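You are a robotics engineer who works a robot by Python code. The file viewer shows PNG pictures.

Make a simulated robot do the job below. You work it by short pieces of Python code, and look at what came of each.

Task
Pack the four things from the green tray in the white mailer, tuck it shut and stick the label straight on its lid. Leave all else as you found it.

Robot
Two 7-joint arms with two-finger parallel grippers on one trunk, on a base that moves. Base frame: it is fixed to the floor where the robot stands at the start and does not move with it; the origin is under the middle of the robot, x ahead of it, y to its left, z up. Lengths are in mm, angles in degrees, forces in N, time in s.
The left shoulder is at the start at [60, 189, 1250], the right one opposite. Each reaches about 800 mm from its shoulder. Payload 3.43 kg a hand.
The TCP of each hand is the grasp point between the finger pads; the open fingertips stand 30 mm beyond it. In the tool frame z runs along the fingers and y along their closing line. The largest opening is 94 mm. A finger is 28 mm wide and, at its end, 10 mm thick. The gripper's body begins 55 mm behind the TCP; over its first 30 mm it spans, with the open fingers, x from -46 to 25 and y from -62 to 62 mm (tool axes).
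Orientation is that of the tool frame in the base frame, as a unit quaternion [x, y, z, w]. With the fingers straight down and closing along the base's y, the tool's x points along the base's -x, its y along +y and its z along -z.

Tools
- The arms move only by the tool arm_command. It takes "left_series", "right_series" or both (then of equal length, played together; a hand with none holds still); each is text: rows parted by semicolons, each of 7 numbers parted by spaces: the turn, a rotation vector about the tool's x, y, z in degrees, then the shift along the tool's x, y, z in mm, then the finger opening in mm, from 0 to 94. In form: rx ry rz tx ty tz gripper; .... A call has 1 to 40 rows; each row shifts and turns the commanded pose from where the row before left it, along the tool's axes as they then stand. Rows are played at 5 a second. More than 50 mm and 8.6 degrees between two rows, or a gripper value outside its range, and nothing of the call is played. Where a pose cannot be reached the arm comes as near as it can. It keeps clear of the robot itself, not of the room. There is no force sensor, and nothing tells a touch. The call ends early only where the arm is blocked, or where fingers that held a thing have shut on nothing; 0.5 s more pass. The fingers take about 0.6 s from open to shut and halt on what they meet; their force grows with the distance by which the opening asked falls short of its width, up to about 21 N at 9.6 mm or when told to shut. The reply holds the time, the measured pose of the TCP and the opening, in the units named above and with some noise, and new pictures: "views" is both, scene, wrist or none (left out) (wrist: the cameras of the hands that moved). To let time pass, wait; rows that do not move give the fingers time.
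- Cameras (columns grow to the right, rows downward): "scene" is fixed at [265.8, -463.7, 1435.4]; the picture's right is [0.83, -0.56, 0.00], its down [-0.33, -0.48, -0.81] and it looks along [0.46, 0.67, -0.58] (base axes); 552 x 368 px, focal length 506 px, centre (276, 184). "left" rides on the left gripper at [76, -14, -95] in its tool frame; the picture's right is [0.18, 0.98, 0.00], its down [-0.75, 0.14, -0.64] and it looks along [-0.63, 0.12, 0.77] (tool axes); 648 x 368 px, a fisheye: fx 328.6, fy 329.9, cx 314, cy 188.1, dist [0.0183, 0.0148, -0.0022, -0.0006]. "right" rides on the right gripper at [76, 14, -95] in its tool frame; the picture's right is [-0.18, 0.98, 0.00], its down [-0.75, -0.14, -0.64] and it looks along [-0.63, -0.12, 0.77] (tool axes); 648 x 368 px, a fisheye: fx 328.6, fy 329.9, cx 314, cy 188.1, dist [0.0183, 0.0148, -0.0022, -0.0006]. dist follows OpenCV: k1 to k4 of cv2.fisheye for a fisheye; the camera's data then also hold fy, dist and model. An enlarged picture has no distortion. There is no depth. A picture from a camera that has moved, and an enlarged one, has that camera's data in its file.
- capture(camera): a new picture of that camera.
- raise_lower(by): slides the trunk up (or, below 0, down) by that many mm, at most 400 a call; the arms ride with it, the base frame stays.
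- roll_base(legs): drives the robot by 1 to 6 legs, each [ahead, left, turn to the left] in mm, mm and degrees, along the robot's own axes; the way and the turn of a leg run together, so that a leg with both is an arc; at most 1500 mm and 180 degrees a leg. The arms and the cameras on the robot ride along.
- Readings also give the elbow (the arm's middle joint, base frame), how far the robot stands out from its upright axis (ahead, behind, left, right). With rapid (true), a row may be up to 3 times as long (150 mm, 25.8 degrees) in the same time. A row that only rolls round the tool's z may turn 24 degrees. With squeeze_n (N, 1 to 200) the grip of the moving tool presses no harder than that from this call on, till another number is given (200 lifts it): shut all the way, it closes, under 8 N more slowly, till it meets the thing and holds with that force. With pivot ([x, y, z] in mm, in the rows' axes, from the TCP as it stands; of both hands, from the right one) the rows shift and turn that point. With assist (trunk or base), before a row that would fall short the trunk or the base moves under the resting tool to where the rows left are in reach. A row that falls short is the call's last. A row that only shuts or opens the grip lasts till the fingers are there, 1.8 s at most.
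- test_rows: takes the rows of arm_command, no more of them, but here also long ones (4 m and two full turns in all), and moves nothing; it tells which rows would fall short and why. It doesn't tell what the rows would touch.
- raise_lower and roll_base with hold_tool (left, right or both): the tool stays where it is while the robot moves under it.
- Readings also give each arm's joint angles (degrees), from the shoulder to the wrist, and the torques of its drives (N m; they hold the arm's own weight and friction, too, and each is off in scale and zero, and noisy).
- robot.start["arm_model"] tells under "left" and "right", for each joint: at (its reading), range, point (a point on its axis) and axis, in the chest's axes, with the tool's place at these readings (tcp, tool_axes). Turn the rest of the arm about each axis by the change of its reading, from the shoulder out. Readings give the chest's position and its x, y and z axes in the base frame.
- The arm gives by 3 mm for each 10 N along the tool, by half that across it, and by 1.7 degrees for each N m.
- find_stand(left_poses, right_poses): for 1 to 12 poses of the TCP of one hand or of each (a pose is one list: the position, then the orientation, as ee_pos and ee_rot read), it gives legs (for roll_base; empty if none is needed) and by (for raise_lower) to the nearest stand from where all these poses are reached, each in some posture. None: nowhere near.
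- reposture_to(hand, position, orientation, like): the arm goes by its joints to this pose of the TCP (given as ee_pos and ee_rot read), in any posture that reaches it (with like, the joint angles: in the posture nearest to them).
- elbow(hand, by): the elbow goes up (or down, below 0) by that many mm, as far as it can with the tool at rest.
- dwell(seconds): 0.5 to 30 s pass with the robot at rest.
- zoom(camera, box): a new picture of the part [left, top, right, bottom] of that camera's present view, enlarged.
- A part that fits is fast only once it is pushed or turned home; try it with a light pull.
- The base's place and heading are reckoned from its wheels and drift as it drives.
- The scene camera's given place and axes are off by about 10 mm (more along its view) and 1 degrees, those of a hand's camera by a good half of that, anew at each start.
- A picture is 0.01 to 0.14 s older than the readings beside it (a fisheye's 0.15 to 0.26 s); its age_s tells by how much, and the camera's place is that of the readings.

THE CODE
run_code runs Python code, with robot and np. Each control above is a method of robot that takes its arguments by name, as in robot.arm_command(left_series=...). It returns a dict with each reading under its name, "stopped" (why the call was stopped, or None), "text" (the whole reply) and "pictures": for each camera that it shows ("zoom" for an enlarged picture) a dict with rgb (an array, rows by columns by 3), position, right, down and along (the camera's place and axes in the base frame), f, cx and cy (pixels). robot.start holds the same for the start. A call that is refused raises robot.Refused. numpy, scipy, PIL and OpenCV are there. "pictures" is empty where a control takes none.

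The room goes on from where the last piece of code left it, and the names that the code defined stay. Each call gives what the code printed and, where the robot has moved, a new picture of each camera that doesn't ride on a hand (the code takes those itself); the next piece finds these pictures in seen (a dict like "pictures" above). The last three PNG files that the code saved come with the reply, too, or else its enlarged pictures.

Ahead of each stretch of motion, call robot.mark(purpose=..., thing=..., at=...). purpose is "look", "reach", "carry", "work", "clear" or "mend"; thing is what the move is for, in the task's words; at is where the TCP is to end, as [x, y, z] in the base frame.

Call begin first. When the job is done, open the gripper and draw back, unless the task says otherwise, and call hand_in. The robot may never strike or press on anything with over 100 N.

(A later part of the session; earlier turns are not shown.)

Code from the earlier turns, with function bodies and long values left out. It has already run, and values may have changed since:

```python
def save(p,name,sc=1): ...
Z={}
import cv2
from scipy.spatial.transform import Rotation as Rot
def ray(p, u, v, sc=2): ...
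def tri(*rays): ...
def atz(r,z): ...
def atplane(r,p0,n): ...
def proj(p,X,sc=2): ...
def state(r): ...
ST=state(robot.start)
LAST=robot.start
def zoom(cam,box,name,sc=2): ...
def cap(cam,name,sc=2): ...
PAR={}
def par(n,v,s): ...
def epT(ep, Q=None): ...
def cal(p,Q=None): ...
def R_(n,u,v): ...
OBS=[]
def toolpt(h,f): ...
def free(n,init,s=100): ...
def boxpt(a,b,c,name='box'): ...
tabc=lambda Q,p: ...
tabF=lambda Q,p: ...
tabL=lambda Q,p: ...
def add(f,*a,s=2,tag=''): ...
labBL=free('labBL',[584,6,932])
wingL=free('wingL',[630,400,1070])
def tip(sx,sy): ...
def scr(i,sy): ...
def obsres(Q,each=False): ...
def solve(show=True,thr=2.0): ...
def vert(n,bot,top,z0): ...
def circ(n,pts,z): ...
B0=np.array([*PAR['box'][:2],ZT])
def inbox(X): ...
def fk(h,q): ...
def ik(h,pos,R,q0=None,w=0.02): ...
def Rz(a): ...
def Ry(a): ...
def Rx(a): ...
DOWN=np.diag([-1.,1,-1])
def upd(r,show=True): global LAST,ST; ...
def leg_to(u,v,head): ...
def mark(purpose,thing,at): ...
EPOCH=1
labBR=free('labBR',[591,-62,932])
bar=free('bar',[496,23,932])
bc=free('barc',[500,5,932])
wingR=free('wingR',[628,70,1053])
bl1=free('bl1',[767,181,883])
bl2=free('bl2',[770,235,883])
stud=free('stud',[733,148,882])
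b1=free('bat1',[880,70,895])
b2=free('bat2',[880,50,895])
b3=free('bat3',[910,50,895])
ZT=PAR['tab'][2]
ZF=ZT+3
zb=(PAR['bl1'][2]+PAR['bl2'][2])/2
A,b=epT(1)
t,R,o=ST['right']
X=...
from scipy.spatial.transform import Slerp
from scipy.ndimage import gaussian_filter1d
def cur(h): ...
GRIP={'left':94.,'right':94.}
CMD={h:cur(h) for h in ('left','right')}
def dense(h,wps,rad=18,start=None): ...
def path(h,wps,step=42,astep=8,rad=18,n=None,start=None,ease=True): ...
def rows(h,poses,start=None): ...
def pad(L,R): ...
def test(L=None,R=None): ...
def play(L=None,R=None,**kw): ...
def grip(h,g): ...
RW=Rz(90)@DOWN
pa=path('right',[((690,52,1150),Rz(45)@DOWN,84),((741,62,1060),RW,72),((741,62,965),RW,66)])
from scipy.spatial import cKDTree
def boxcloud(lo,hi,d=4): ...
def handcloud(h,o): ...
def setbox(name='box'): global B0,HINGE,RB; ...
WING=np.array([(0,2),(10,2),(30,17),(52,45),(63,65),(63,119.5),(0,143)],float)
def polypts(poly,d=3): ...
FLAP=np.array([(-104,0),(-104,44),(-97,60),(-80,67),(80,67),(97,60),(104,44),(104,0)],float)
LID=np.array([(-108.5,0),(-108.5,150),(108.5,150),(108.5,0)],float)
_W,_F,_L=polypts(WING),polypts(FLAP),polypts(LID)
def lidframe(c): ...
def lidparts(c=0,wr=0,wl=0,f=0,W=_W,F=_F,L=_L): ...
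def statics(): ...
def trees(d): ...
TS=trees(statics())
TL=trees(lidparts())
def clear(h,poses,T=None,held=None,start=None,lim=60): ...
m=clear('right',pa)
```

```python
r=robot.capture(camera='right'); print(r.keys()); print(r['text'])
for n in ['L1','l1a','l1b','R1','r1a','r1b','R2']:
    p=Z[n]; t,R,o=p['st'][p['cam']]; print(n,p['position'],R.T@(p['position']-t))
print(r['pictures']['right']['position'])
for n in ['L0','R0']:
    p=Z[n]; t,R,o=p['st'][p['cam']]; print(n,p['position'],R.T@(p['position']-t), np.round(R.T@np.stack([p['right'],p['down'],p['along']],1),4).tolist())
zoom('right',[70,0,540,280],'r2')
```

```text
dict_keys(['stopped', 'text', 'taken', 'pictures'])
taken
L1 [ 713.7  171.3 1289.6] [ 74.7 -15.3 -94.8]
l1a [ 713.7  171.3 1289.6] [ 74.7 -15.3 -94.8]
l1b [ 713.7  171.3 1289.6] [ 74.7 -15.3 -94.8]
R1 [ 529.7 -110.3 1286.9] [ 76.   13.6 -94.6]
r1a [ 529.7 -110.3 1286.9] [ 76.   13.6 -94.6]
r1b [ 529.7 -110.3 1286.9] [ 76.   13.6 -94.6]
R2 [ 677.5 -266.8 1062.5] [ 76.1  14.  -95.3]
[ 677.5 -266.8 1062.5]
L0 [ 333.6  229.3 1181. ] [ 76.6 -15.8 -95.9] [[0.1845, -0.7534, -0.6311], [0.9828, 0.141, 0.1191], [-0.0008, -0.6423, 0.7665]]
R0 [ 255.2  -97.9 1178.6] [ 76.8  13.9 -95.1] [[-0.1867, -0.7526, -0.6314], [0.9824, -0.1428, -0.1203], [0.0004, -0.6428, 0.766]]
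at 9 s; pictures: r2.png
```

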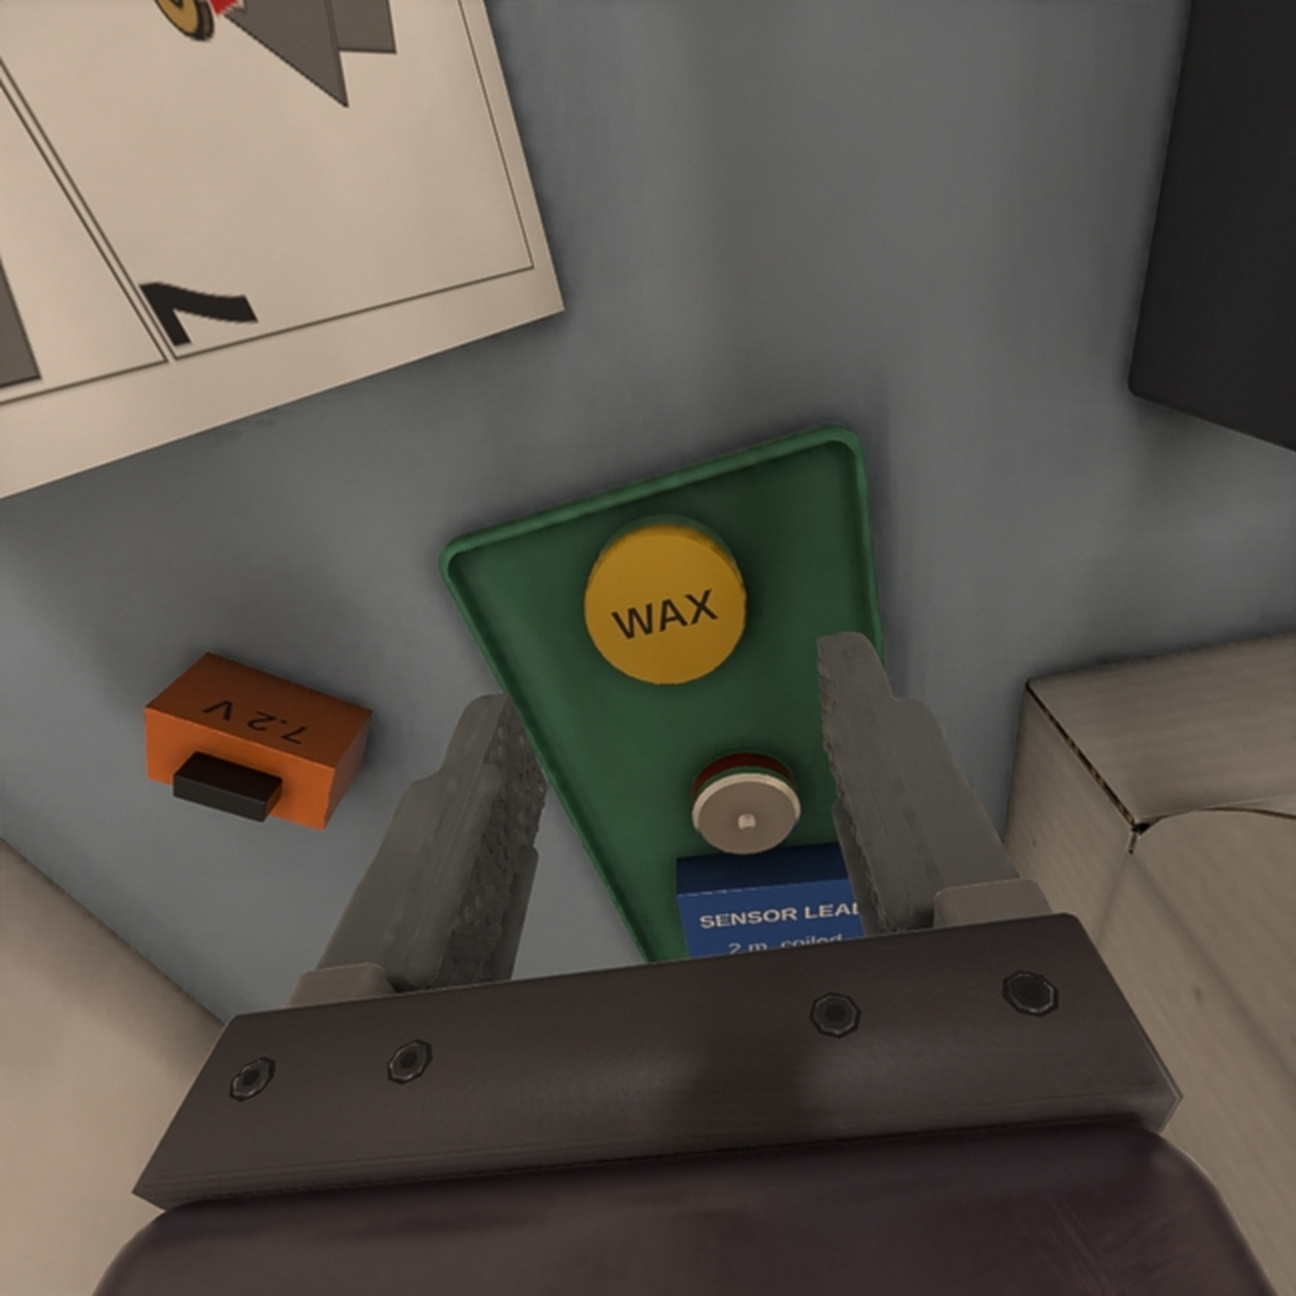

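```python
def mount(h):
    s=1 if h=='left' else -1
    C=np.array([[s*0.1846,0.9828,0],[-0.7538,s*0.1413,-0.6418],[-0.6307,s*0.1187,0.7669]]).T
    return np.array([76,-s*14.3,-95.]),Rot.from_matrix(C).as_matrix()
def tool_from_cam(p,h):
    m,C=mount(h); R=Rot.from_matrix(np.stack([p['right'],p['down'],p['along']],1)@C.T).as_matrix()
    return p['position']-R@m,R
for n in ['L0','R0','L1','R1','R2']:
    p=Z[n];h=p['cam']; t,R=tool_from_cam(p,h); print(n,t-p['st'][h][0]); p['st'][h]=(t,R,p['st'][h][2])
def upd(r,show=True):
    global ST,LAST
    ST=state(r); LAST=r
    for h in ('left','right'):
        p=robot.capture(camera=h)['pictures'][h]; ST[h]=(*tool_from_cam(p,h),ST[h][2])
    if show:
        A,b=epT(EPOCH)
        print('t',r['time'],'stopped',r['stopped'],'chest',r['chest position'])
        for h in ('left','right'): print(' ',h,A@ST[h][0]+b,'d',ST[h][0]-r[h+'_ee_pos'],'open',ST[h][2],'q',np.array(r[h+'_joint angles']),'tq',r[h+'_joint torques'])
    return r
add(b1,('r2',146,776),tag='bat1');add(b2,('r2',332,772),tag='bat2')
OBS.pop();OBS.pop()
add(b1,('r2',324,829),tag='bat1');add(b2,('r2',332,772),tag='bat2');add(b3,('r2',149,777),tag='bat3');add(lambda Q,p:np.r_[Q['bat4'],Q['tab'][2]],('r2',373,711),tag='bat4')
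add(stud,('r2',747,823),s=2,tag='stud');add(bl1,('r2',677,895),tag='bl1')
add(boxpt(1,-1,0.01),('r2',1027,683),s=4,tag='BRb');add(boxpt(1,-1,1),('r2',1131,825),s=4,tag='BRt')
cc=free('cardc',[757,-15,861]);add(cc,('r2',532,267),('r1a',625,931),('l1a',149,610),tag='cardc')
for (i,sy),a in [((2,1),(580,330)),((1,1),(655,320))]: add(toolpt('right',scr(i,sy)),('s2',*a),s=2,tag='sscr')
add(toolpt('right',tip(1,-1)),('s2',755,534),s=2,tag='stip');add(toolpt('right',tip(-1,-1)),('s2',700,456),s=2,tag='stip')
solve()
ZT=PAR['tab'][2];ZF=ZT+3
for z in (880,882,884): print('wax',z,circ('r2',[(585,606),(665,530),(746,605),(667,685),(610,662),(725,658)],z),circ('s_t2',[(473,425),(500,375),(565,355),(650,379),(710,430),(728,485),(700,532),(635,552),(550,530),(495,485)],z))
print('blue bottom',tri(R_('s_t1',699,648),R_('r2',677,858)))
print(cur('right'))
```

```text
L0 [-0.5 -1.4  0.9]
R0 [-0.7 -0.7  0.2]
L1 [ 0.8 -1.1 -0.3]
R1 [-0.4 -0.4 -0.6]
R2 [ 0.1 -0.2  0.2]
scene [0.99, -0.04, -0.64, -1.63, 0.87, 4.83] +- [0.1, 0.1, 0.1, 1.1, 1.0, 1.0]
left [-0.02, -0.64, -0.01, -0.03, 3.68, 7.06] +- [0.1, 0.1, 0.1, 0.1, 0.4, 0.7]
right [0.2, 0.11, 0.59, 2.43, -2.75, -7.01] +- [0.1, 0.1, 0.1, 0.1, 0.4, 0.7]
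box [468.9, 234.97, 0.7, 237.82, 153.36, 74.35] +- [0.5, 0.5, 0.1, 0.7, 0.5, 0.5]
tab [419.15, 550.01, 861.47, 0.55] +- [0.9, 1.1, 0.9, 0.1]
labBL [582.83, 11.96, 935.48] +- [0.6, 0.5, 0.8]
wingL [619.75, 407.1, 1053.54] +- [0.8, 0.8, 1.0]
doorc [340.3, 520.02, 7.44] +- [2.6, 3.3, 5.7]
hingeR [622.31, 129.62, 936.29] +- [0.9, 0.8, 1.1]
tip [13.59, 0.44, 29.83] +- [0.2, 0.3, 0.6]
scr [24.23, 21.54, 39.24, -63.67] +- [0.3, 0.1, 0.2, 0.6]
ep1 [-0.07, 0.07, -0.11, -7.85, -6.67, 0.49] +- [0.1, 0.1, 0.1, 1.2, 1.3, 0.6]
labBR [585.3, -63.7, 935.29] +- [0.8, 0.6, 1.1]
bar [493.45, 20.77, 934.8] +- [0.6, 0.5, 1.0]
barc [506.25, -2.28, 935.46] +- [0.6, 0.4, 1.0]
wingR [622.56, 66.85, 1053.83] +- [0.6, 0.7, 0.9]
bl1 [759.38, 177.04, 886.2] +- [0.7, 0.9, 1.0]
bl2 [763.1, 230.9, 886.11] +- [0.8, 0.9, 1.1]
stud [726.28, 144.61, 887.23] +- [0.7, 0.9, 1.1]
bat1 [869.72, 108.73, 895.28] +- [1.0, 1.0, 1.1]
bat2 [852.37, 85.34, 895.6] +- [1.0, 1.0, 1.2]
bat3 [912.86, 76.45, 894.9] +- [1.1, 1.1, 1.2]
bat4 [851.7, 85.26] +- [0.9, 1.0]
cardc [751.38, -22.78, 871.75] +- [0.8, 0.8, 1.4]
  res l_tl (1296, 846) tabF [-12.8]
  res r_box (680, 872) tabL [6.1]
  res r2 (1027, 683) BRb [-7.5 -4.1]
  res r1a (625, 931) cardc [-4.1 -0. ]
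cost 57.98560015831659 310
wax 880 (array([738.1,  61.5]), np.float64(47.8949269532863)) (array([740.3,  62.8]), np.float64(45.79689238626588))
wax 882 (array([737.9,  60.6]), np.float64(47.38061059607806)) (array([739.1,  61.4]), np.float64(45.630929739842564))
wax 884 (array([737.7,  59.7]), np.float64(46.86629423890323)) (array([737.9,  59.9]), np.float64(45.464967093474314))
blue bottom (array([758. , 174.9, 867.5]), array([0.2, 0.2]))
(array([735.9,  61. , 967.8]), array([[-0., -1.,  0.],
       [-1.,  0.,  0.],
       [-0., -0., -1.]]))
at 9 s; pictures: none, as the robot has not moved
```

```python
def sync(*hs):
    for h in hs or ('left','right'): CMD[h]=cur(h)
def setbox(name='box'):
    global B0,RB,HINGE
    RB=Rz(PAR[name][2]); B0=np.array([*PAR[name][:2],PAR['tab'][2]]); HINGE=B0+RB@[153.5,0,74.6]
setbox(); TS=trees(statics()); TL=trees(lidparts())
sync()
mark('reach','wax tin',(738,60,899))
pa=path('right',[((738,60,899),RW,64)],step=30)
play(R=pa+[(pa[-1][0],pa[-1][1],0)],squeeze_n=14)
cap('right','R3')
```

```text
t 11.2 stopped None chest [321.9, 67.6, 1358.7]
  left [ 673.1  423.6 1195.6] d [0.3 1.1 1.2] open 94.1 q [  9.2  19.8  18.4 109.9   0.   32.   -9.2] tq [-0.65, -11.01, -7.56, -4.53, -0.01, -0.21, -0.1]
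  right [737.   57.8 896.2] d [-1.8  0.3 -0.9] open 46.6 q [ -9.5  75.3  18.1  71.7  -0.2  14.9 -79.7] tq [0.6, -15.87, -9.68, -2.65, 0.05, 0.1, -0.02]
  err right [-1.  -2.2 -2.8] [-0.12, 0.18, 0.32]
at 11 s; pictures: scene, R3.png
```

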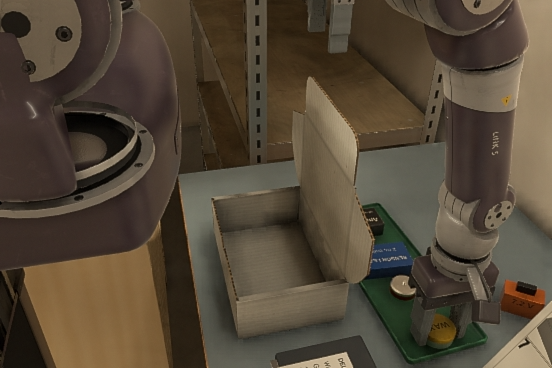

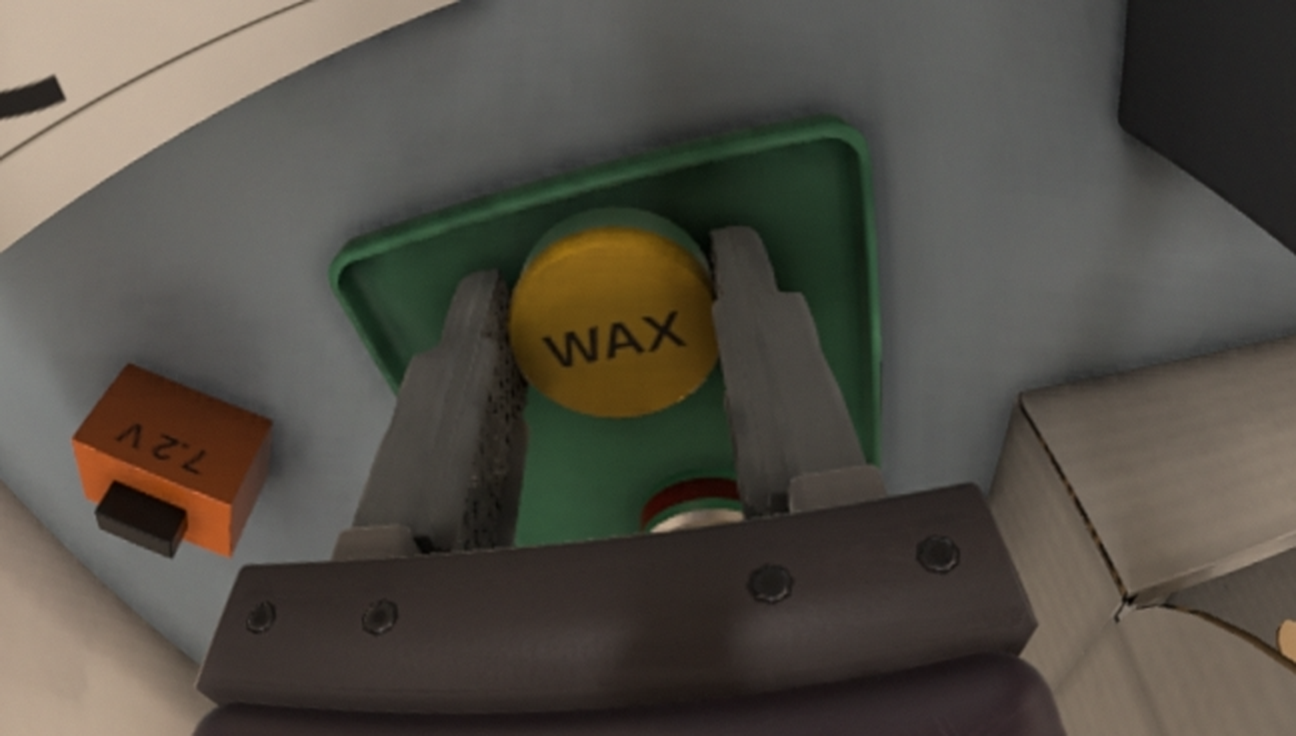

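```python
CMD['right']=(CMD['right'][0]+[0,-1.2,-1.5],CMD['right'][1])
pa=path('right',[((736,56,945),),((685,0,992),),((556,0,992),),((554,168,992),),((559,167,897.5),)],rad=20)
if clear('right',pa,held=46)>4:
    mark('carry','wax tin',(559,167,897.5)); play(R=pa)
    cap('right','R4'); zoom('scene',[200,160,420,340],'s4')
```

```text
right 14 clear {'walls': (19.2, 10), 'disp': (27.0, 5), 'card': (56.0, 2), 'table': (7.5, 13), 'lid': (14.0, 13), 'wr': (15.3, 5), 'flap': (18.5, 10)}
t 14.5 stopped None chest [321.6, 69.7, 1360.2]
  left [ 674.5  423.9 1195.5] d [-0.1 -0.8  0.2] open 94.1 q [  9.1  18.6  20.8 108.1   0.   32.5  -9.1] tq [-0.63, -10.48, -7.56, -5.04, 0.06, -0.07, -0.07]
  right [557.8 166.2 897.3] d [ 0.4 -0.1  0.1] open 46.6 q [-37.9  66.6  27.7  95.1  -0.1  -9.3 -51.5] tq [0.43, -13.44, -6.86, -0.9, 0.12, 0.13, -0.02]
  err right [-1.2 -0.8 -0.2] [-0.17, 0.23, 0.34]
at 14 s; pictures: scene, R4.png, s4.png
```

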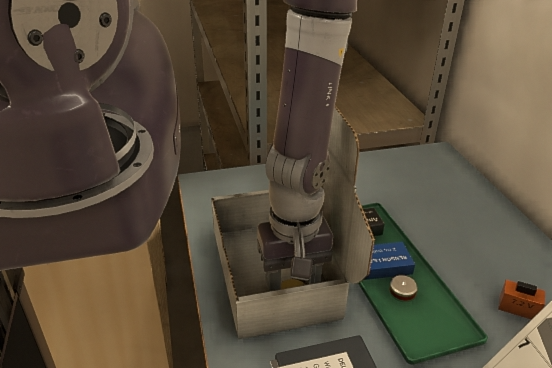

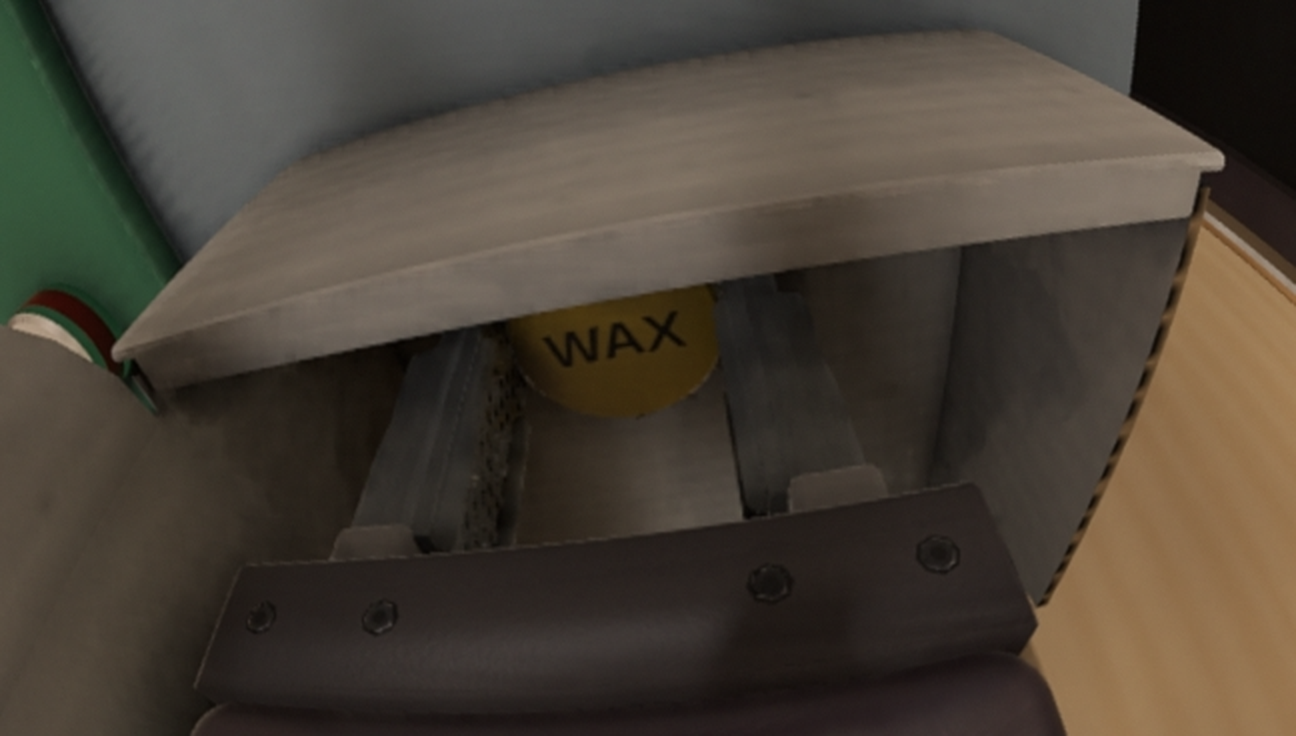

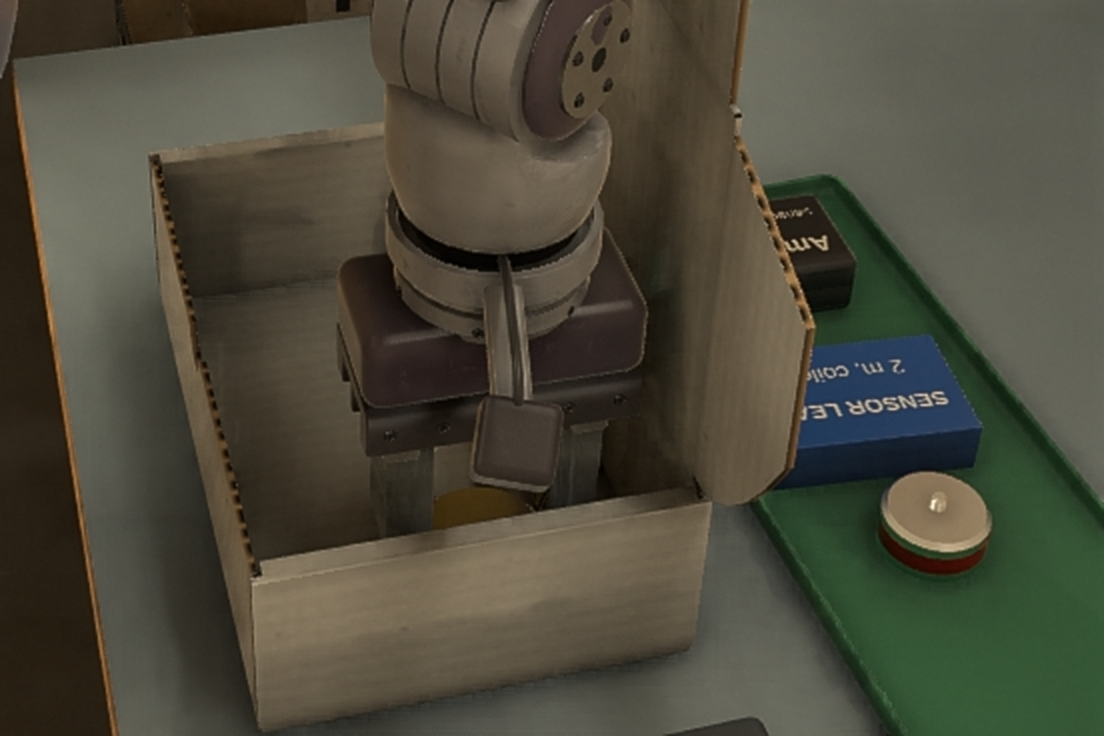

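```python
mark('clear','wax tin',(554,168,992))
pa=grip('right',58)+path('right',[((554,167,990),None,58),((556,2,990),),((685,2,990),),((726,135,965),),((726.3,144.6,935),),((726.3,144.6,897),)],rad=18)
pa=[(p,R,58) for p,R,g in pa]
if clear('right',pa)>4:
    play(R=pa[:1])
    mark('reach','round magnet',(726.3,144.6,897))
    play(R=pa[1:]+[(pa[-1][0],pa[-1][1],0)])
    cap('right','R5')
```

```text
right 17 clear {'walls': (19.1, 0), 'disp': (25.0, 9), 'table': (7.0, 16), 'lid': (14.0, 0), 'wr': (13.3, 9), 'flap': (18.6, 3)}
t 15.0 stopped None chest [321.5, 69.5, 1360.2]
  left [ 674.7  423.7 1195.5] d [-0.2 -0.8  0.2] open 94.1 q [  9.1  18.6  20.8 108.1   0.   32.5  -9.1] tq [-0.57, -10.76, -7.51, -4.8, 0.03, -0.21, -0.08]
  right [559.  166.8 897.4] d [ 2.1  0.3 -0. ] open 57.4 q [-37.6  66.4  27.9  95.3  -1.8  -9.9 -49.9] tq [0.41, -13.47, -6.78, -0.72, 0.02, 0.08, 0.02]
  err right [ 0.  -0.2 -0.1] [0.25, 0.26, 0.31]
t 19.6 stopped None chest [322.4, 68.5, 1359.9]
  left [ 674.6  423.3 1194.1] d [ 0.5 -1.1 -0.9] open 94.1 q [  9.1  18.5  20.8 108.3   0.   32.5  -9.2] tq [-0.42, -10.5, -7.63, -4.82, 0.0, -0.15, -0.09]
  right [725.2 144.3 896.8] d [-0.1  0.  -0.2] open 39.5 q [-21.1  77.4  15.6  69.9   0.9  17.1 -69.1] tq [0.67, -16.91, -9.1, -2.26, 0.06, 0.11, 0.0]
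  err right [-1.1 -0.3 -0.2] [0.15, 0.32, 0.28]
at 20 s; pictures: scene, R5.png
```

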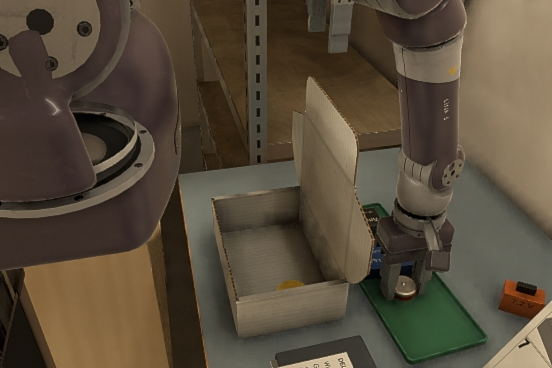

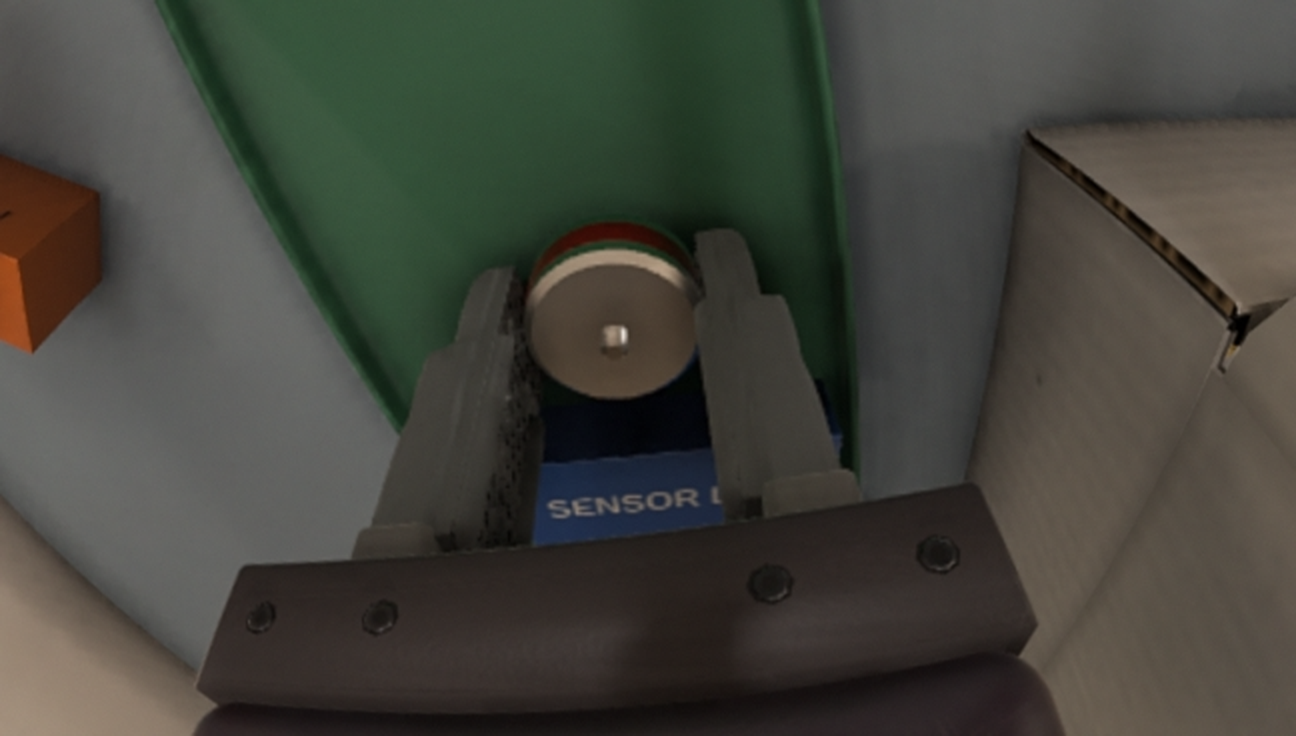

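```python
add(boxpt(0,-1,1),('R4',1224,155),s=5,tag='FRt');add(boxpt(1,-1,1),('R4',112,350),s=5,tag='BRt')
add(boxpt(1,-1,1),('R5',1240,308),s=5,tag='BRt');add(b1,('R5',31,353),s=3,tag='bat1');add(b2,('R5',19,260),s=3,tag='bat2')
for (i,sy),a in [((2,1),(391,436)),((1,1),(444,428)),((1,-1),(569,409)),((2,-1),(621,400))]: add(toolpt('right',scr(i,sy)),('s4',*a),s=2,tag='sscr')
solve(); setbox(); TS=trees(statics()); TL=trees(lidparts())
zb=(PAR['bl1'][2]+PAR['bl2'][2])/2
X=np.array([atz(R_('l1a',*q),zb) for q in [(726,760),(877,799),(858,545),(684,494)]]);print('blue',X.mean(0)); BLUE=X.mean(0)
zk=tri(R_('s_t1',467,237),R_('l1a',989,793))[0][2]
X=np.array([atz(R_('l1a',*q),zk) for q in [(989,793),(1121,817),(1121,622),(976,586)]]);print('black',X.mean(0)); BLACK=X.mean(0)
print(cur('left')[0],CMD['left'][0],cur('right')[0],CMD['right'][0],HINGE)
```

```text
scene [0.91, -0.12, -0.72, -0.44, -0.53, 2.93] +- [0.1, 0.1, 0.1, 1.1, 1.0, 0.9]
left [0.07, -0.55, -0.05, -0.09, 4.15, 6.51] +- [0.1, 0.1, 0.1, 0.1, 0.4, 0.6]
right [0.28, 0.12, 0.48, 2.3, -2.22, -7.47] +- [0.1, 0.1, 0.1, 0.1, 0.4, 0.6]
box [468.96, 235.06, 0.82, 238.69, 153.74, 74.39] +- [0.5, 0.5, 0.1, 0.6, 0.5, 0.5]
tab [418.41, 550.46, 861.02, 0.67] +- [0.9, 1.1, 0.9, 0.1]
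labBL [583.85, 12.12, 934.87] +- [0.6, 0.5, 0.8]
wingL [620.33, 408.17, 1053.39] +- [0.8, 0.8, 0.9]
doorc [338.21, 519.28, 6.82] +- [2.6, 3.3, 5.7]
hingeR [622.95, 129.84, 936.05] +- [0.9, 0.8, 1.1]
tip [13.59, 0.67, 29.84] +- [0.2, 0.3, 0.6]
scr [24.45, 21.45, 39.09, -64.44] +- [0.3, 0.1, 0.2, 0.6]
ep1 [-0.08, 0.07, -0.13, -6.65, -5.93, 0.61] +- [0.1, 0.1, 0.1, 1.2, 1.3, 0.6]
labBR [586.46, -63.85, 934.71] +- [0.8, 0.6, 1.1]
bar [494.11, 20.82, 934.21] +- [0.5, 0.5, 1.0]
barc [507.02, -2.3, 934.9] +- [0.6, 0.4, 1.0]
wingR [623.67, 67.45, 1053.84] +- [0.6, 0.7, 0.9]
bl1 [760.48, 177.74, 885.9] +- [0.7, 0.9, 1.0]
bl2 [764.08, 231.69, 885.67] +- [0.8, 0.9, 1.1]
stud [727.37, 145.27, 886.97] +- [0.7, 0.9, 1.1]
bat1 [871.27, 109.29, 895.18] +- [0.9, 1.0, 1.1]
bat2 [853.94, 85.78, 895.04] +- [0.9, 1.0, 1.1]
bat3 [914.59, 77.29, 894.79] +- [1.0, 1.1, 1.2]
bat4 [853.28, 86.01] +- [0.9, 1.0]
cardc [752.81, -22.27, 871.6] +- [0.8, 0.8, 1.4]
  res l_tl (1296, 846) tabF [-12.1]
  res r_box (680, 872) tabL [6.8]
  res s_c (331, 240) wingL [5.1 0.5]
  res l1b (1081, 397) wingL [ 1.1 -4. ]
  res r1a (1017, 1165) bat1 [-1.2  3.9]
  res s1g (403, 120) stip [ 4.5 -2. ]
  res r2 (332, 772) bat2 [ 2.1 -5.9]
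  res r2 (1027, 683) BRb [-6.7 -6.8]
  res r2 (1131, 825) BRt [-1.  -9.8]
  res s2 (655, 320) sscr [-0.6 -5.3]
  res R4 (1224, 155) FRt [-1.7 10. ]
  res R4 (112, 350) BRt [-1.5 11.5]
  res s4 (391, 436) sscr [-2.7  3.6]
  res s4 (444, 428) sscr [-3.1  3.4]
  res s4 (621, 400) sscr [-3.4  3.7]
cost 84.5441352211422 328
blue [720.7 207.2 885.8]
black [717.8 300.1 890.7]
[ 675.9  424.1 1194.2] [ 673.3  422.6 1194.3] [726.3 145.1 896.9] [726.3 144.6 897. ] [622.4 237.3 935.6]
at 20 s; pictures: none, as the robot has not moved
```

```python
CMD['left']=(np.array([675.3,424.3,1195.]),CMD['left'][1])
def mutual(L,R,hl=None,hr=None):
    L=L or grip('left',GRIP['left']);R=R or grip('right',GRIP['right'])
    d,n=pad(L,R); out=[]
    for a,b in zip(d['left'],d['right']):
        X=a[0]+handcloud('left',hl or a[2])@a[1].T; Y=b[0]+handcloud('right',hr or b[2])@b[1].T
        out.append(cKDTree(X).query(Y[::3])[0].min())
    print('mutual',round(min(out),1),int(np.argmin(out))); return min(out)
R0_=Rz(0.8)@DOWN; RBL=Rz(-3.2)@DOWN
pr=path('right',[((726.3,142,940),),((724,120,975),),((685,-2,992),RW),((545,-2,992),Rz(62)@DOWN),((508,168,990),Rz(10)@DOWN),((508,168,955),R0_),((508,168,897.3),R0_)],rad=18)
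pl=path('left',[((742,330,1150),),((738,206.3,1010),RBL,80),((737,206.3,945),RBL,74)],rad=25,n=len(pr))
a=clear('right',pr,held=40);b=clear('left',pl);c=mutual(pl,pr,None,40)
if min(a,b)>4 and c>50:
    mark('carry','round magnet',(508,168,897.3)); play(L=pl,R=pr,squeeze_n=14)
    cap('right','R6');cap('left','L6')
```

```text
right 19 clear {'walls': (8.8, 16), 'disp': (26.3, 11), 'table': (7.3, 18), 'lid': (42.7, 3), 'wr': (15.3, 6), 'flap': (44.7, 3)}
left 19 clear {'table': (55.0, 18), 'lid': (10.2, 18), 'wr': (53.1, 18), 'flap': (10.4, 17)}
mutual 77.0 15
t 23.9 stopped stopped in row 16 (left hand): the arm was blocked (arm near the other arm); the commanded pose is now the measured one chest [321.3, 67.4, 1361.5]
  left [ 739.9  216.4 1018.7] d [ 0.3 -1.5 -0.3] open 78.6 q [-20.2  53.6  23.9  77.4   0.5  25.4  16.2] tq [-0.16, -15.29, -8.31, -4.28, -0.04, -0.13, -0.04]
  right [516.3 136.3 990. ] d [-0.1  1.  -0.3] open 39.5 q [-38.7  46.   33.9 115.7  -0.6 -15.7  20.6] tq [-0.24, -12.02, -6.64, -0.18, 0.12, 0.07, -0.03]
  err left [ 2.9 10.1 73.7] [-0.14, 0.46, 0.51]
  err right [  8.3 -31.7  92.7] [0.23, 0.09, 18.84]
time: 23.9
left_ee_pos: [775.1, -55.7, 1019.1]
left_ee_rot: [0.202, 0.979, 0.0, -0.004]
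left_opening: 78.6
left_joint angles: [-20.2, 53.6, 23.9, 77.4, 0.5, 25.4, 16.2]
left_joint torques: [-0.16, -15.29, -8.31, -4.28, -0.04, -0.13, -0.04]
left_elbow: [661.5, 36.6, 1454.4]
left hand out of reach, approached as far as the arm can: row 16 (row 16: the arm would meet the other arm; short by 12.0 mm and 0.0 degrees)
right_ee_pos: [538.1, -54.1, 990.0]
right_ee_rot: [0.009, 1.0, 0.001, 0.0]
right_opening: 39.5
right_joint angles: [-38.7, 46.0, 33.9, 115.7, -0.6, -15.7, 20.6]
right_joint torques: [-0.24, -12.02, -6.64, -0.18, 0.12, 0.07, -0.03]
right_elbow: [573.8, -39.1, 1464.1]
left joints allow a turn about the tool's z of: [180.0, -150.0]
right joints allow a turn about the tool's z of: [150.0, -190.0]
trunk travel left (down, up): [-933.0, 57.0]
robot x, y, heading: [320.1, 71.6, -19.8]
stands out: [523.0, 257.0, 272.0, 281.0]
chest position: [321.3, 67.4, 1361.5]
chest axes: [[0.941, -0.3384, -0.0019], [0.3384, 0.941, 0.0004], [0.0017, -0.0011, 1.0]]
stopped in row 16 (left hand): the arm was blocked (arm near the other arm); the commanded pose is now the measured one
Traceback (most recent call last):
  File "code27", line 15, in <module>
    mark('carry','round magnet',(508,168,897.3)); play(L=pl,R=pr,squeeze_n=14)
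                                                  ~~~~^^^^^^^^^^^^^^^^^^^^^^^^
  File "code19", line 58, in play
    raise RuntimeError('stopped')
RuntimeError: stopped
at 24 s; pictures: scene
```

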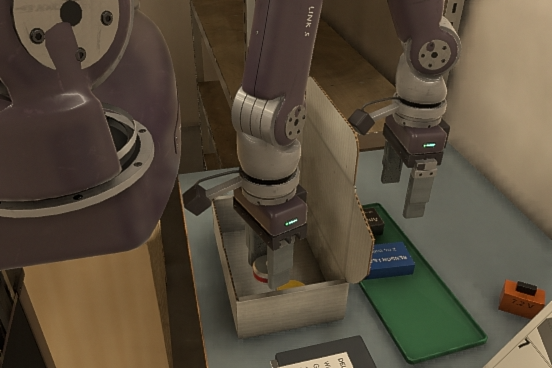

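```python
GRIP['left']=79.;GRIP['right']=0.
RBK=Rz(-89.5)@DOWN
pl=path('left',[((740,285,1000),Rz(-45)@DOWN,84),((718,300,955),Rz(-80)@DOWN,86),((717.8,300.1,935),RBK,86)],rad=14)
pr=path('right',[((509,165,982),Rz(8)@DOWN),((508,167,955),R0_),((508,167,897.3),R0_)],rad=10,n=len(pl)-3)
pr=grip('right',0)*3+pr
a=clear('right',pr,held=40);b=clear('left',pl);r=test(pl,pr)
if min(a,b)>4 and 'every row is in reach' in r['text']:
    mark('carry','round magnet',(508,167,897.3)); play(L=pl,R=pr)
    cap('right','R6');cap('left','L6')
```

```text
right 13 clear {'walls': (7.9, 12), 'table': (7.3, 12), 'lid': (52.0, 2), 'wr': (52.0, 2), 'flap': (52.0, 0)}
left 13 clear {'walls': (36.1, 11), 'table': (45.0, 12), 'lid': (19.8, 3), 'wl': (26.8, 6), 'flap': (11.6, 1)}
13 rows: every row is in reach
t 27.5 stopped None chest [322.0, 67.6, 1361.0]
  left [716.9 302.4 936.6] d [ 1.3 -1.1 -0.4] open 85.1 q [ -9.8  61.6  29.7  75.6  -0.4  12.9 -80. ] tq [-0.6, -15.03, -6.83, -3.2, 0.0, -0.24, -0.05]
  right [506.5 167.5 896.6] d [-0.6  0.1 -0. ] open 39.5 q [-45.8  64.4  34.1  97.9   0.8 -16.5  44.9] tq [0.24, -13.02, -5.75, -0.11, 0.07, 0.05, 0.0]
  err left [-0.9  2.3  1.6] [-0.02, 0.01, 0.23]
  err right [-1.5  0.5 -0.7] [-0.11, -0.11, 0.22]
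at 28 s; pictures: scene, R6.png, L6.png
```

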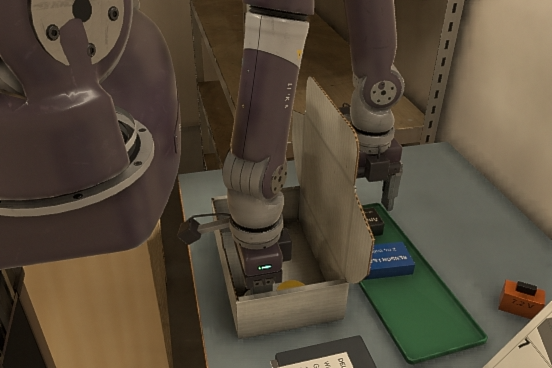

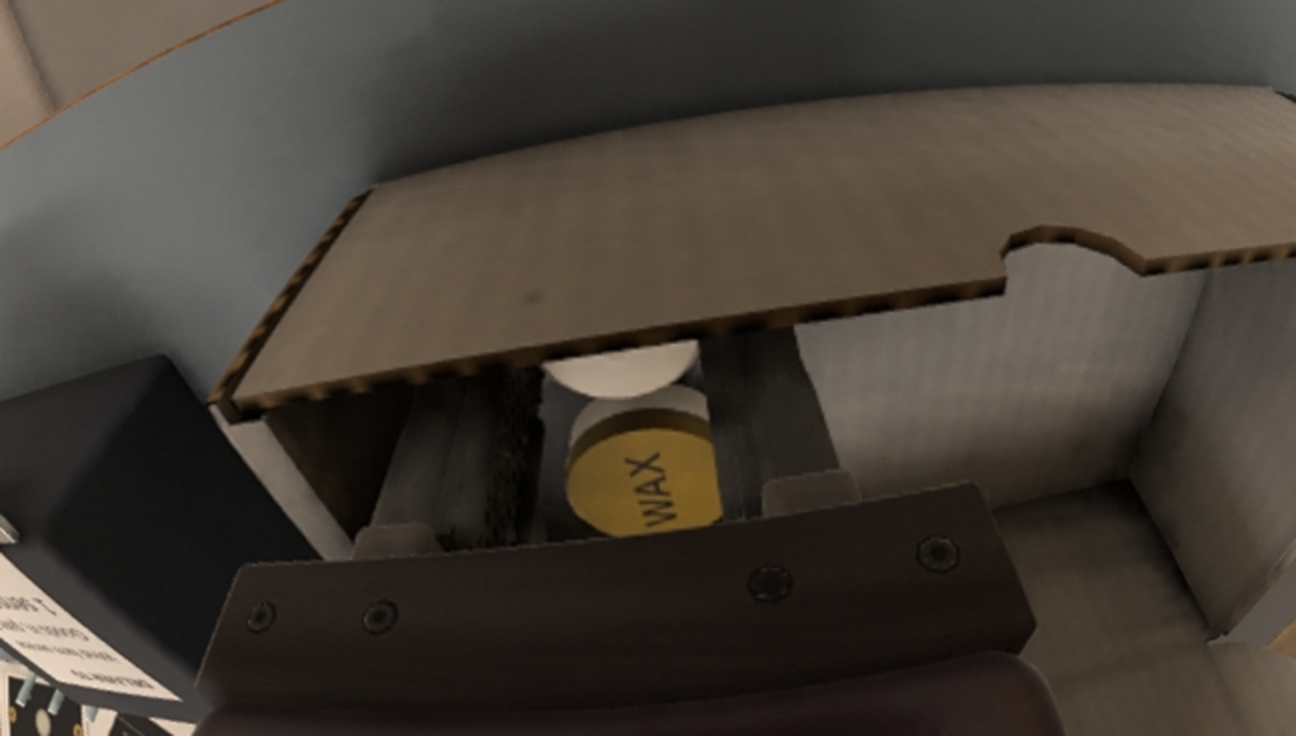

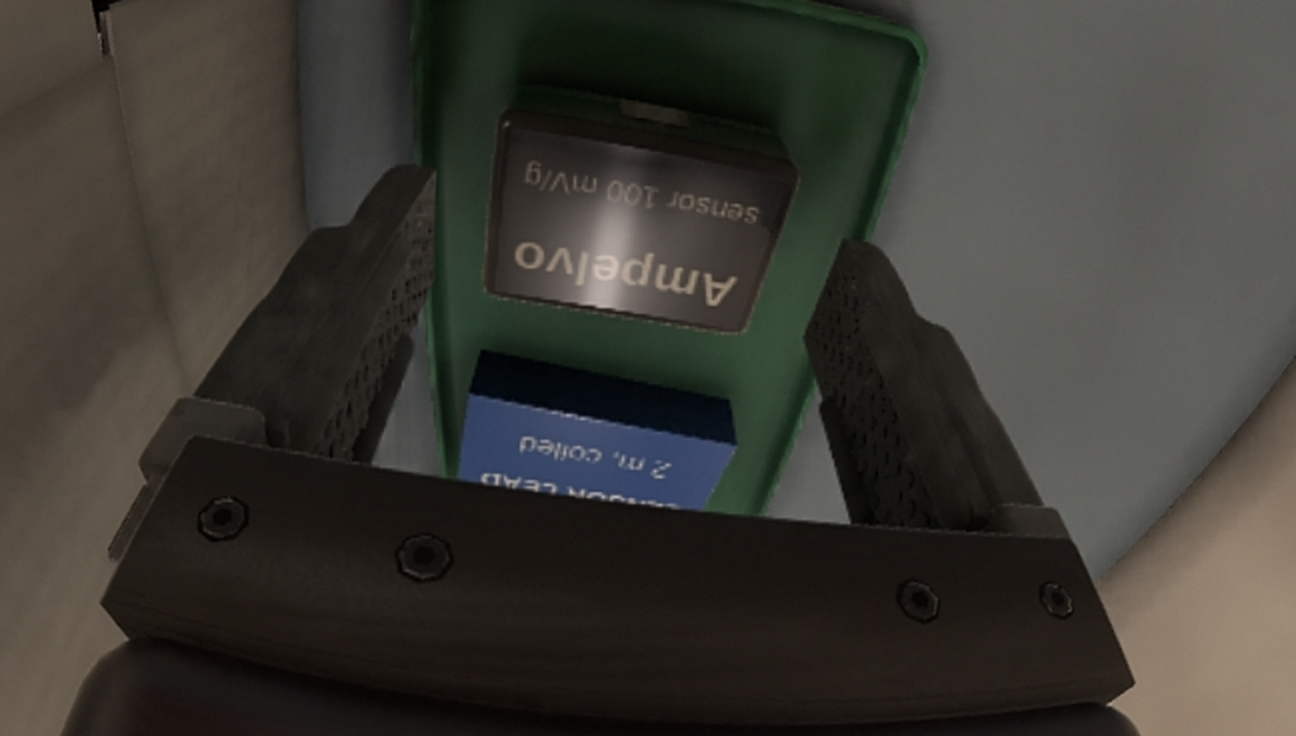

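```python
X=np.array([atz(R_('L6',*q),890) for q in [(500,108),(801,165),(745,337),(482,293)]]);print('black',X,X.mean(0))
print('blue',atz(R_('L6',736,445),885.8),atz(R_('L6',468,392),885.8),'rim',atz(R_('L6',425,160),872),atz(R_('L6',870,240),872))
print('wax',circ('R6',[(566,485),(590,442),(650,426),(705,442),(590,528)],885))
CMD['left']=(CMD['left'][0]+[-1,2,0.5],CMD['left'][1])
k=X.mean(0)
pr=path('right',[((508,166,992),None,50),((520,-4,992),R0_,56),((742,-4,992),RBL,62),((742,90,975),RBL,72)],rad=18)
pr=[(p,R,max(g,50)) for p,R,g in pr]
pl=path('left',[((k[0],k[1],898),RBK,82)],step=20)
pl=pl+[pl[-1]]*2+[(pl[-1][0],pl[-1][1],0)]
a=clear('right',pr);b=clear('left',pl[:-1]);r=test(pl,pr)
if min(a,b)>2 and 'every row is in reach' in r['text'] and np.linalg.norm(k[:2]-BLACK[:2])<4:
    mark('clear','round magnet',(508,166,992)); play(R=grip('right',50))
    mark('reach','black sensor case',(k[0],k[1],898)); play(L=pl,R=pr,squeeze_n=14)
    cap('right','R7');cap('left','L7')
```

```text
black [[682.6 325.3 890. ]
 [750.8 325.6 890. ]
 [752.1 276.1 890. ]
 [682.5 276.3 890. ]] [717.  300.8 890. ]
blue [763.6 232.4 885.8] [679.5 237.9 885.8] rim [661.7 302.7 872. ] [783.6 303.5 872. ]
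wax (array([553.1, 167.4]), np.float64(44.60397801214059))
right 16 clear {'walls': (2.6, 1), 'disp': (27.0, 5), 'card': (55.1, 13), 'table': (15.1, 0), 'lid': (18.0, 15), 'wr': (15.7, 15), 'flap': (19.1, 15)}
left 6 clear {'walls': (35.6, 0), 'table': (8.0, 3), 'lid': (37.6, 0), 'wl': (48.7, 0), 'flap': (56.3, 0)}
16 rows: every row is in reach
t 28.1 stopped None chest [322.0, 67.6, 1361.0]
  left [716.9 302.5 936.6] d [ 1.3 -1.  -0.4] open 85.1 q [ -9.8  61.7  29.7  75.6  -0.3  13.  -80. ] tq [-0.69, -14.86, -7.02, -3.26, 0.02, -0.22, -0.08]
  right [507.3 167.3 896.6] d [-1.3 -0.1  0.2] open 50.5 q [-45.6  64.6  34.1  97.7   0.8 -16.4  44.8] tq [0.13, -12.98, -5.49, -0.04, 0.08, 0.04, 0.02]
  err right [-0.7  0.3 -0.7] [-0.3, 0.07, 0.2]
t 31.8 stopped None chest [322.3, 68.1, 1361.0]
  left [716.  298.9 899.7] d [ 0.2 -1.2 -0.1] open 69.6 q [-10.   68.8  29.   70.    0.2  12.1 -80.2] tq [-0.81, -15.19, -6.62, -2.91, 0.1, -0.12, -0.12]
  right [742.6  90.1 974.3] d [ 1.  -0.7 -0.4] open 72.6 q [-13.6  62.4  17.8  81.4   0.   18.2  17.6] tq [0.81, -16.57, -9.56, -2.51, 0.1, 0.01, 0.01]
  err left [-1.  -1.9  1.7] [-0.2, 0.03, 0.29]
  err right [ 0.6  0.1 -0.7] [-0.02, 0.1, 0.14]
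at 32 s; pictures: scene, R7.png, L7.png
```

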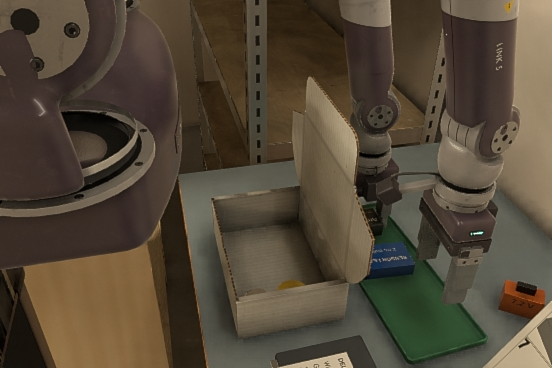

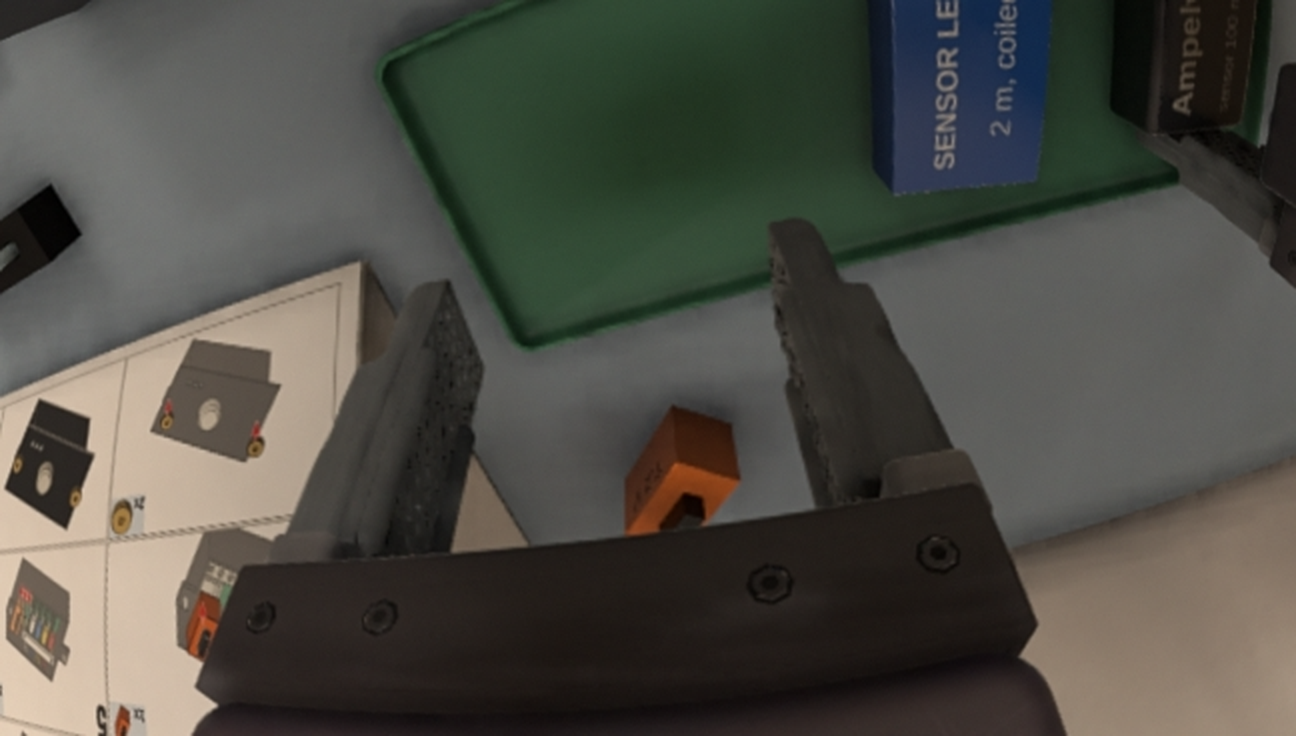

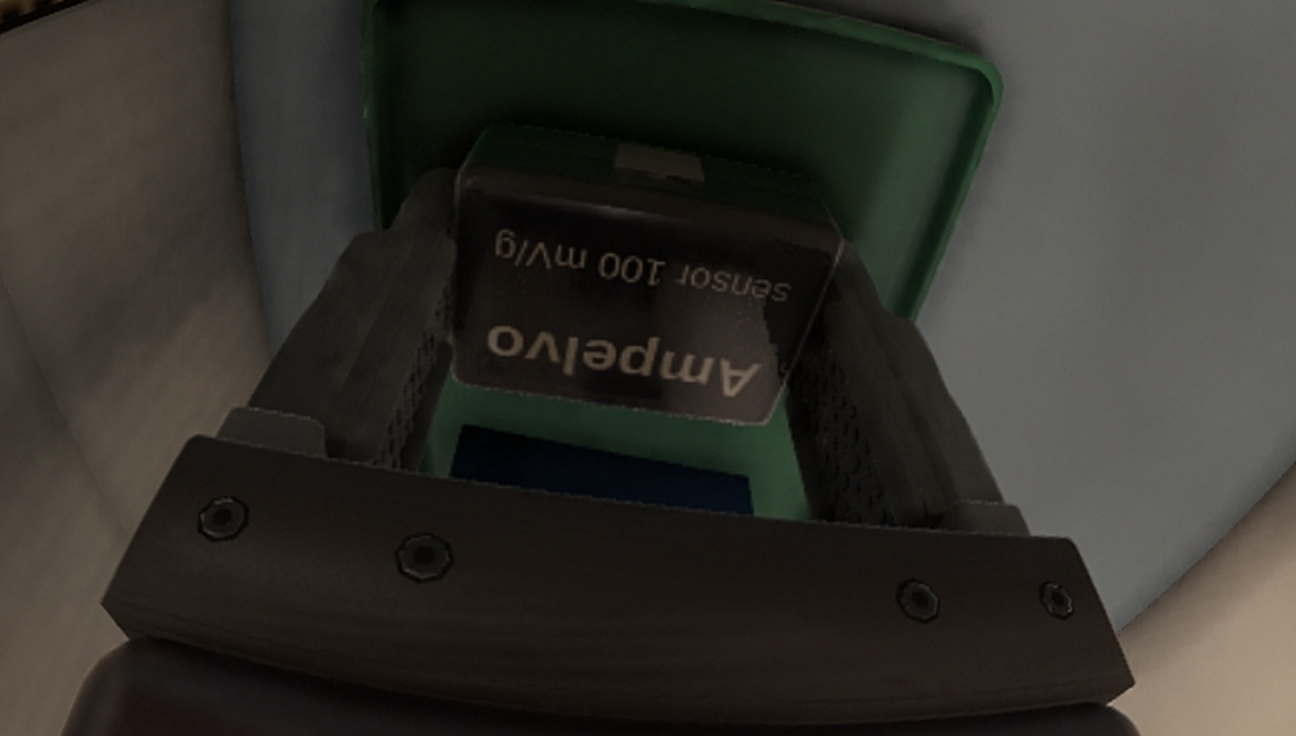

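```python
print(atz(R_('R7',893,194),885.8),atz(R_('R7',1039,181),885.8))
CMD['left']=(CMD['left'][0]+[-0.7,-1,1.2],CMD['left'][1])
pl=path('left',[((718,303,940),),((700,470,1010),),((546,470,1010),),((546,305,992),),((547,304,899.8),)],rad=18)
pr=path('right',[((739,206.3,950),RBL,72),((737.5,206.4,897.5),RBL,70)],rad=14,n=len(pl)-4,step=30)
pr=grip('right',72)*4+pr
a=clear('right',pr);b=clear('left',pl,held=70);r=test(pl,pr)
if min(a,b)>4 and 'every row is in reach' in r['text']:
    mark('carry','black sensor case',(547,304,899.8)); play(L=pl,R=pr,squeeze_n=14)
    cap('right','R8');cap('left','L8')
```

```text
[760.1 177.1 885.8] [763.9 232.4 885.8]
right 17 clear {'walls': (54.6, 16), 'table': (7.5, 16), 'lid': (12.8, 16), 'wr': (15.3, 6), 'flap': (14.6, 11)}
left 17 clear {'walls': (22.1, 13), 'table': (9.8, 16), 'shelf': (38.0, 7), 'lid': (24.4, 16), 'wl': (22.8, 7), 'flap': (24.9, 12)}
17 rows: every row is in reach
t 35.6 stopped None chest [320.6, 68.1, 1363.2]
  left [544.6 304.6 899.1] d [-0.7  0.  -0.5] open 69.6 q [-15.6  59.5  44.7  95.1  -0.2 -19.4 -74.4] tq [-0.31, -11.93, -4.0, -0.04, 0.1, -0.13, -0.13]
  right [737.9 206.7 896.3] d [ 1.6 -0.4 -1. ] open 69.6 q [-27.9  83.7  11.7  59.1  -0.1  25.7  32.1] tq [0.52, -17.62, -10.08, -3.03, 0.12, 0.01, -0.01]
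  err left [-2.4  0.6 -0.7] [-0.17, 0.2, 0.24]
  err right [ 0.4  0.3 -1.2] [-0.16, 0.21, -0.02]
at 36 s; pictures: scene, R8.png, L8.png
```

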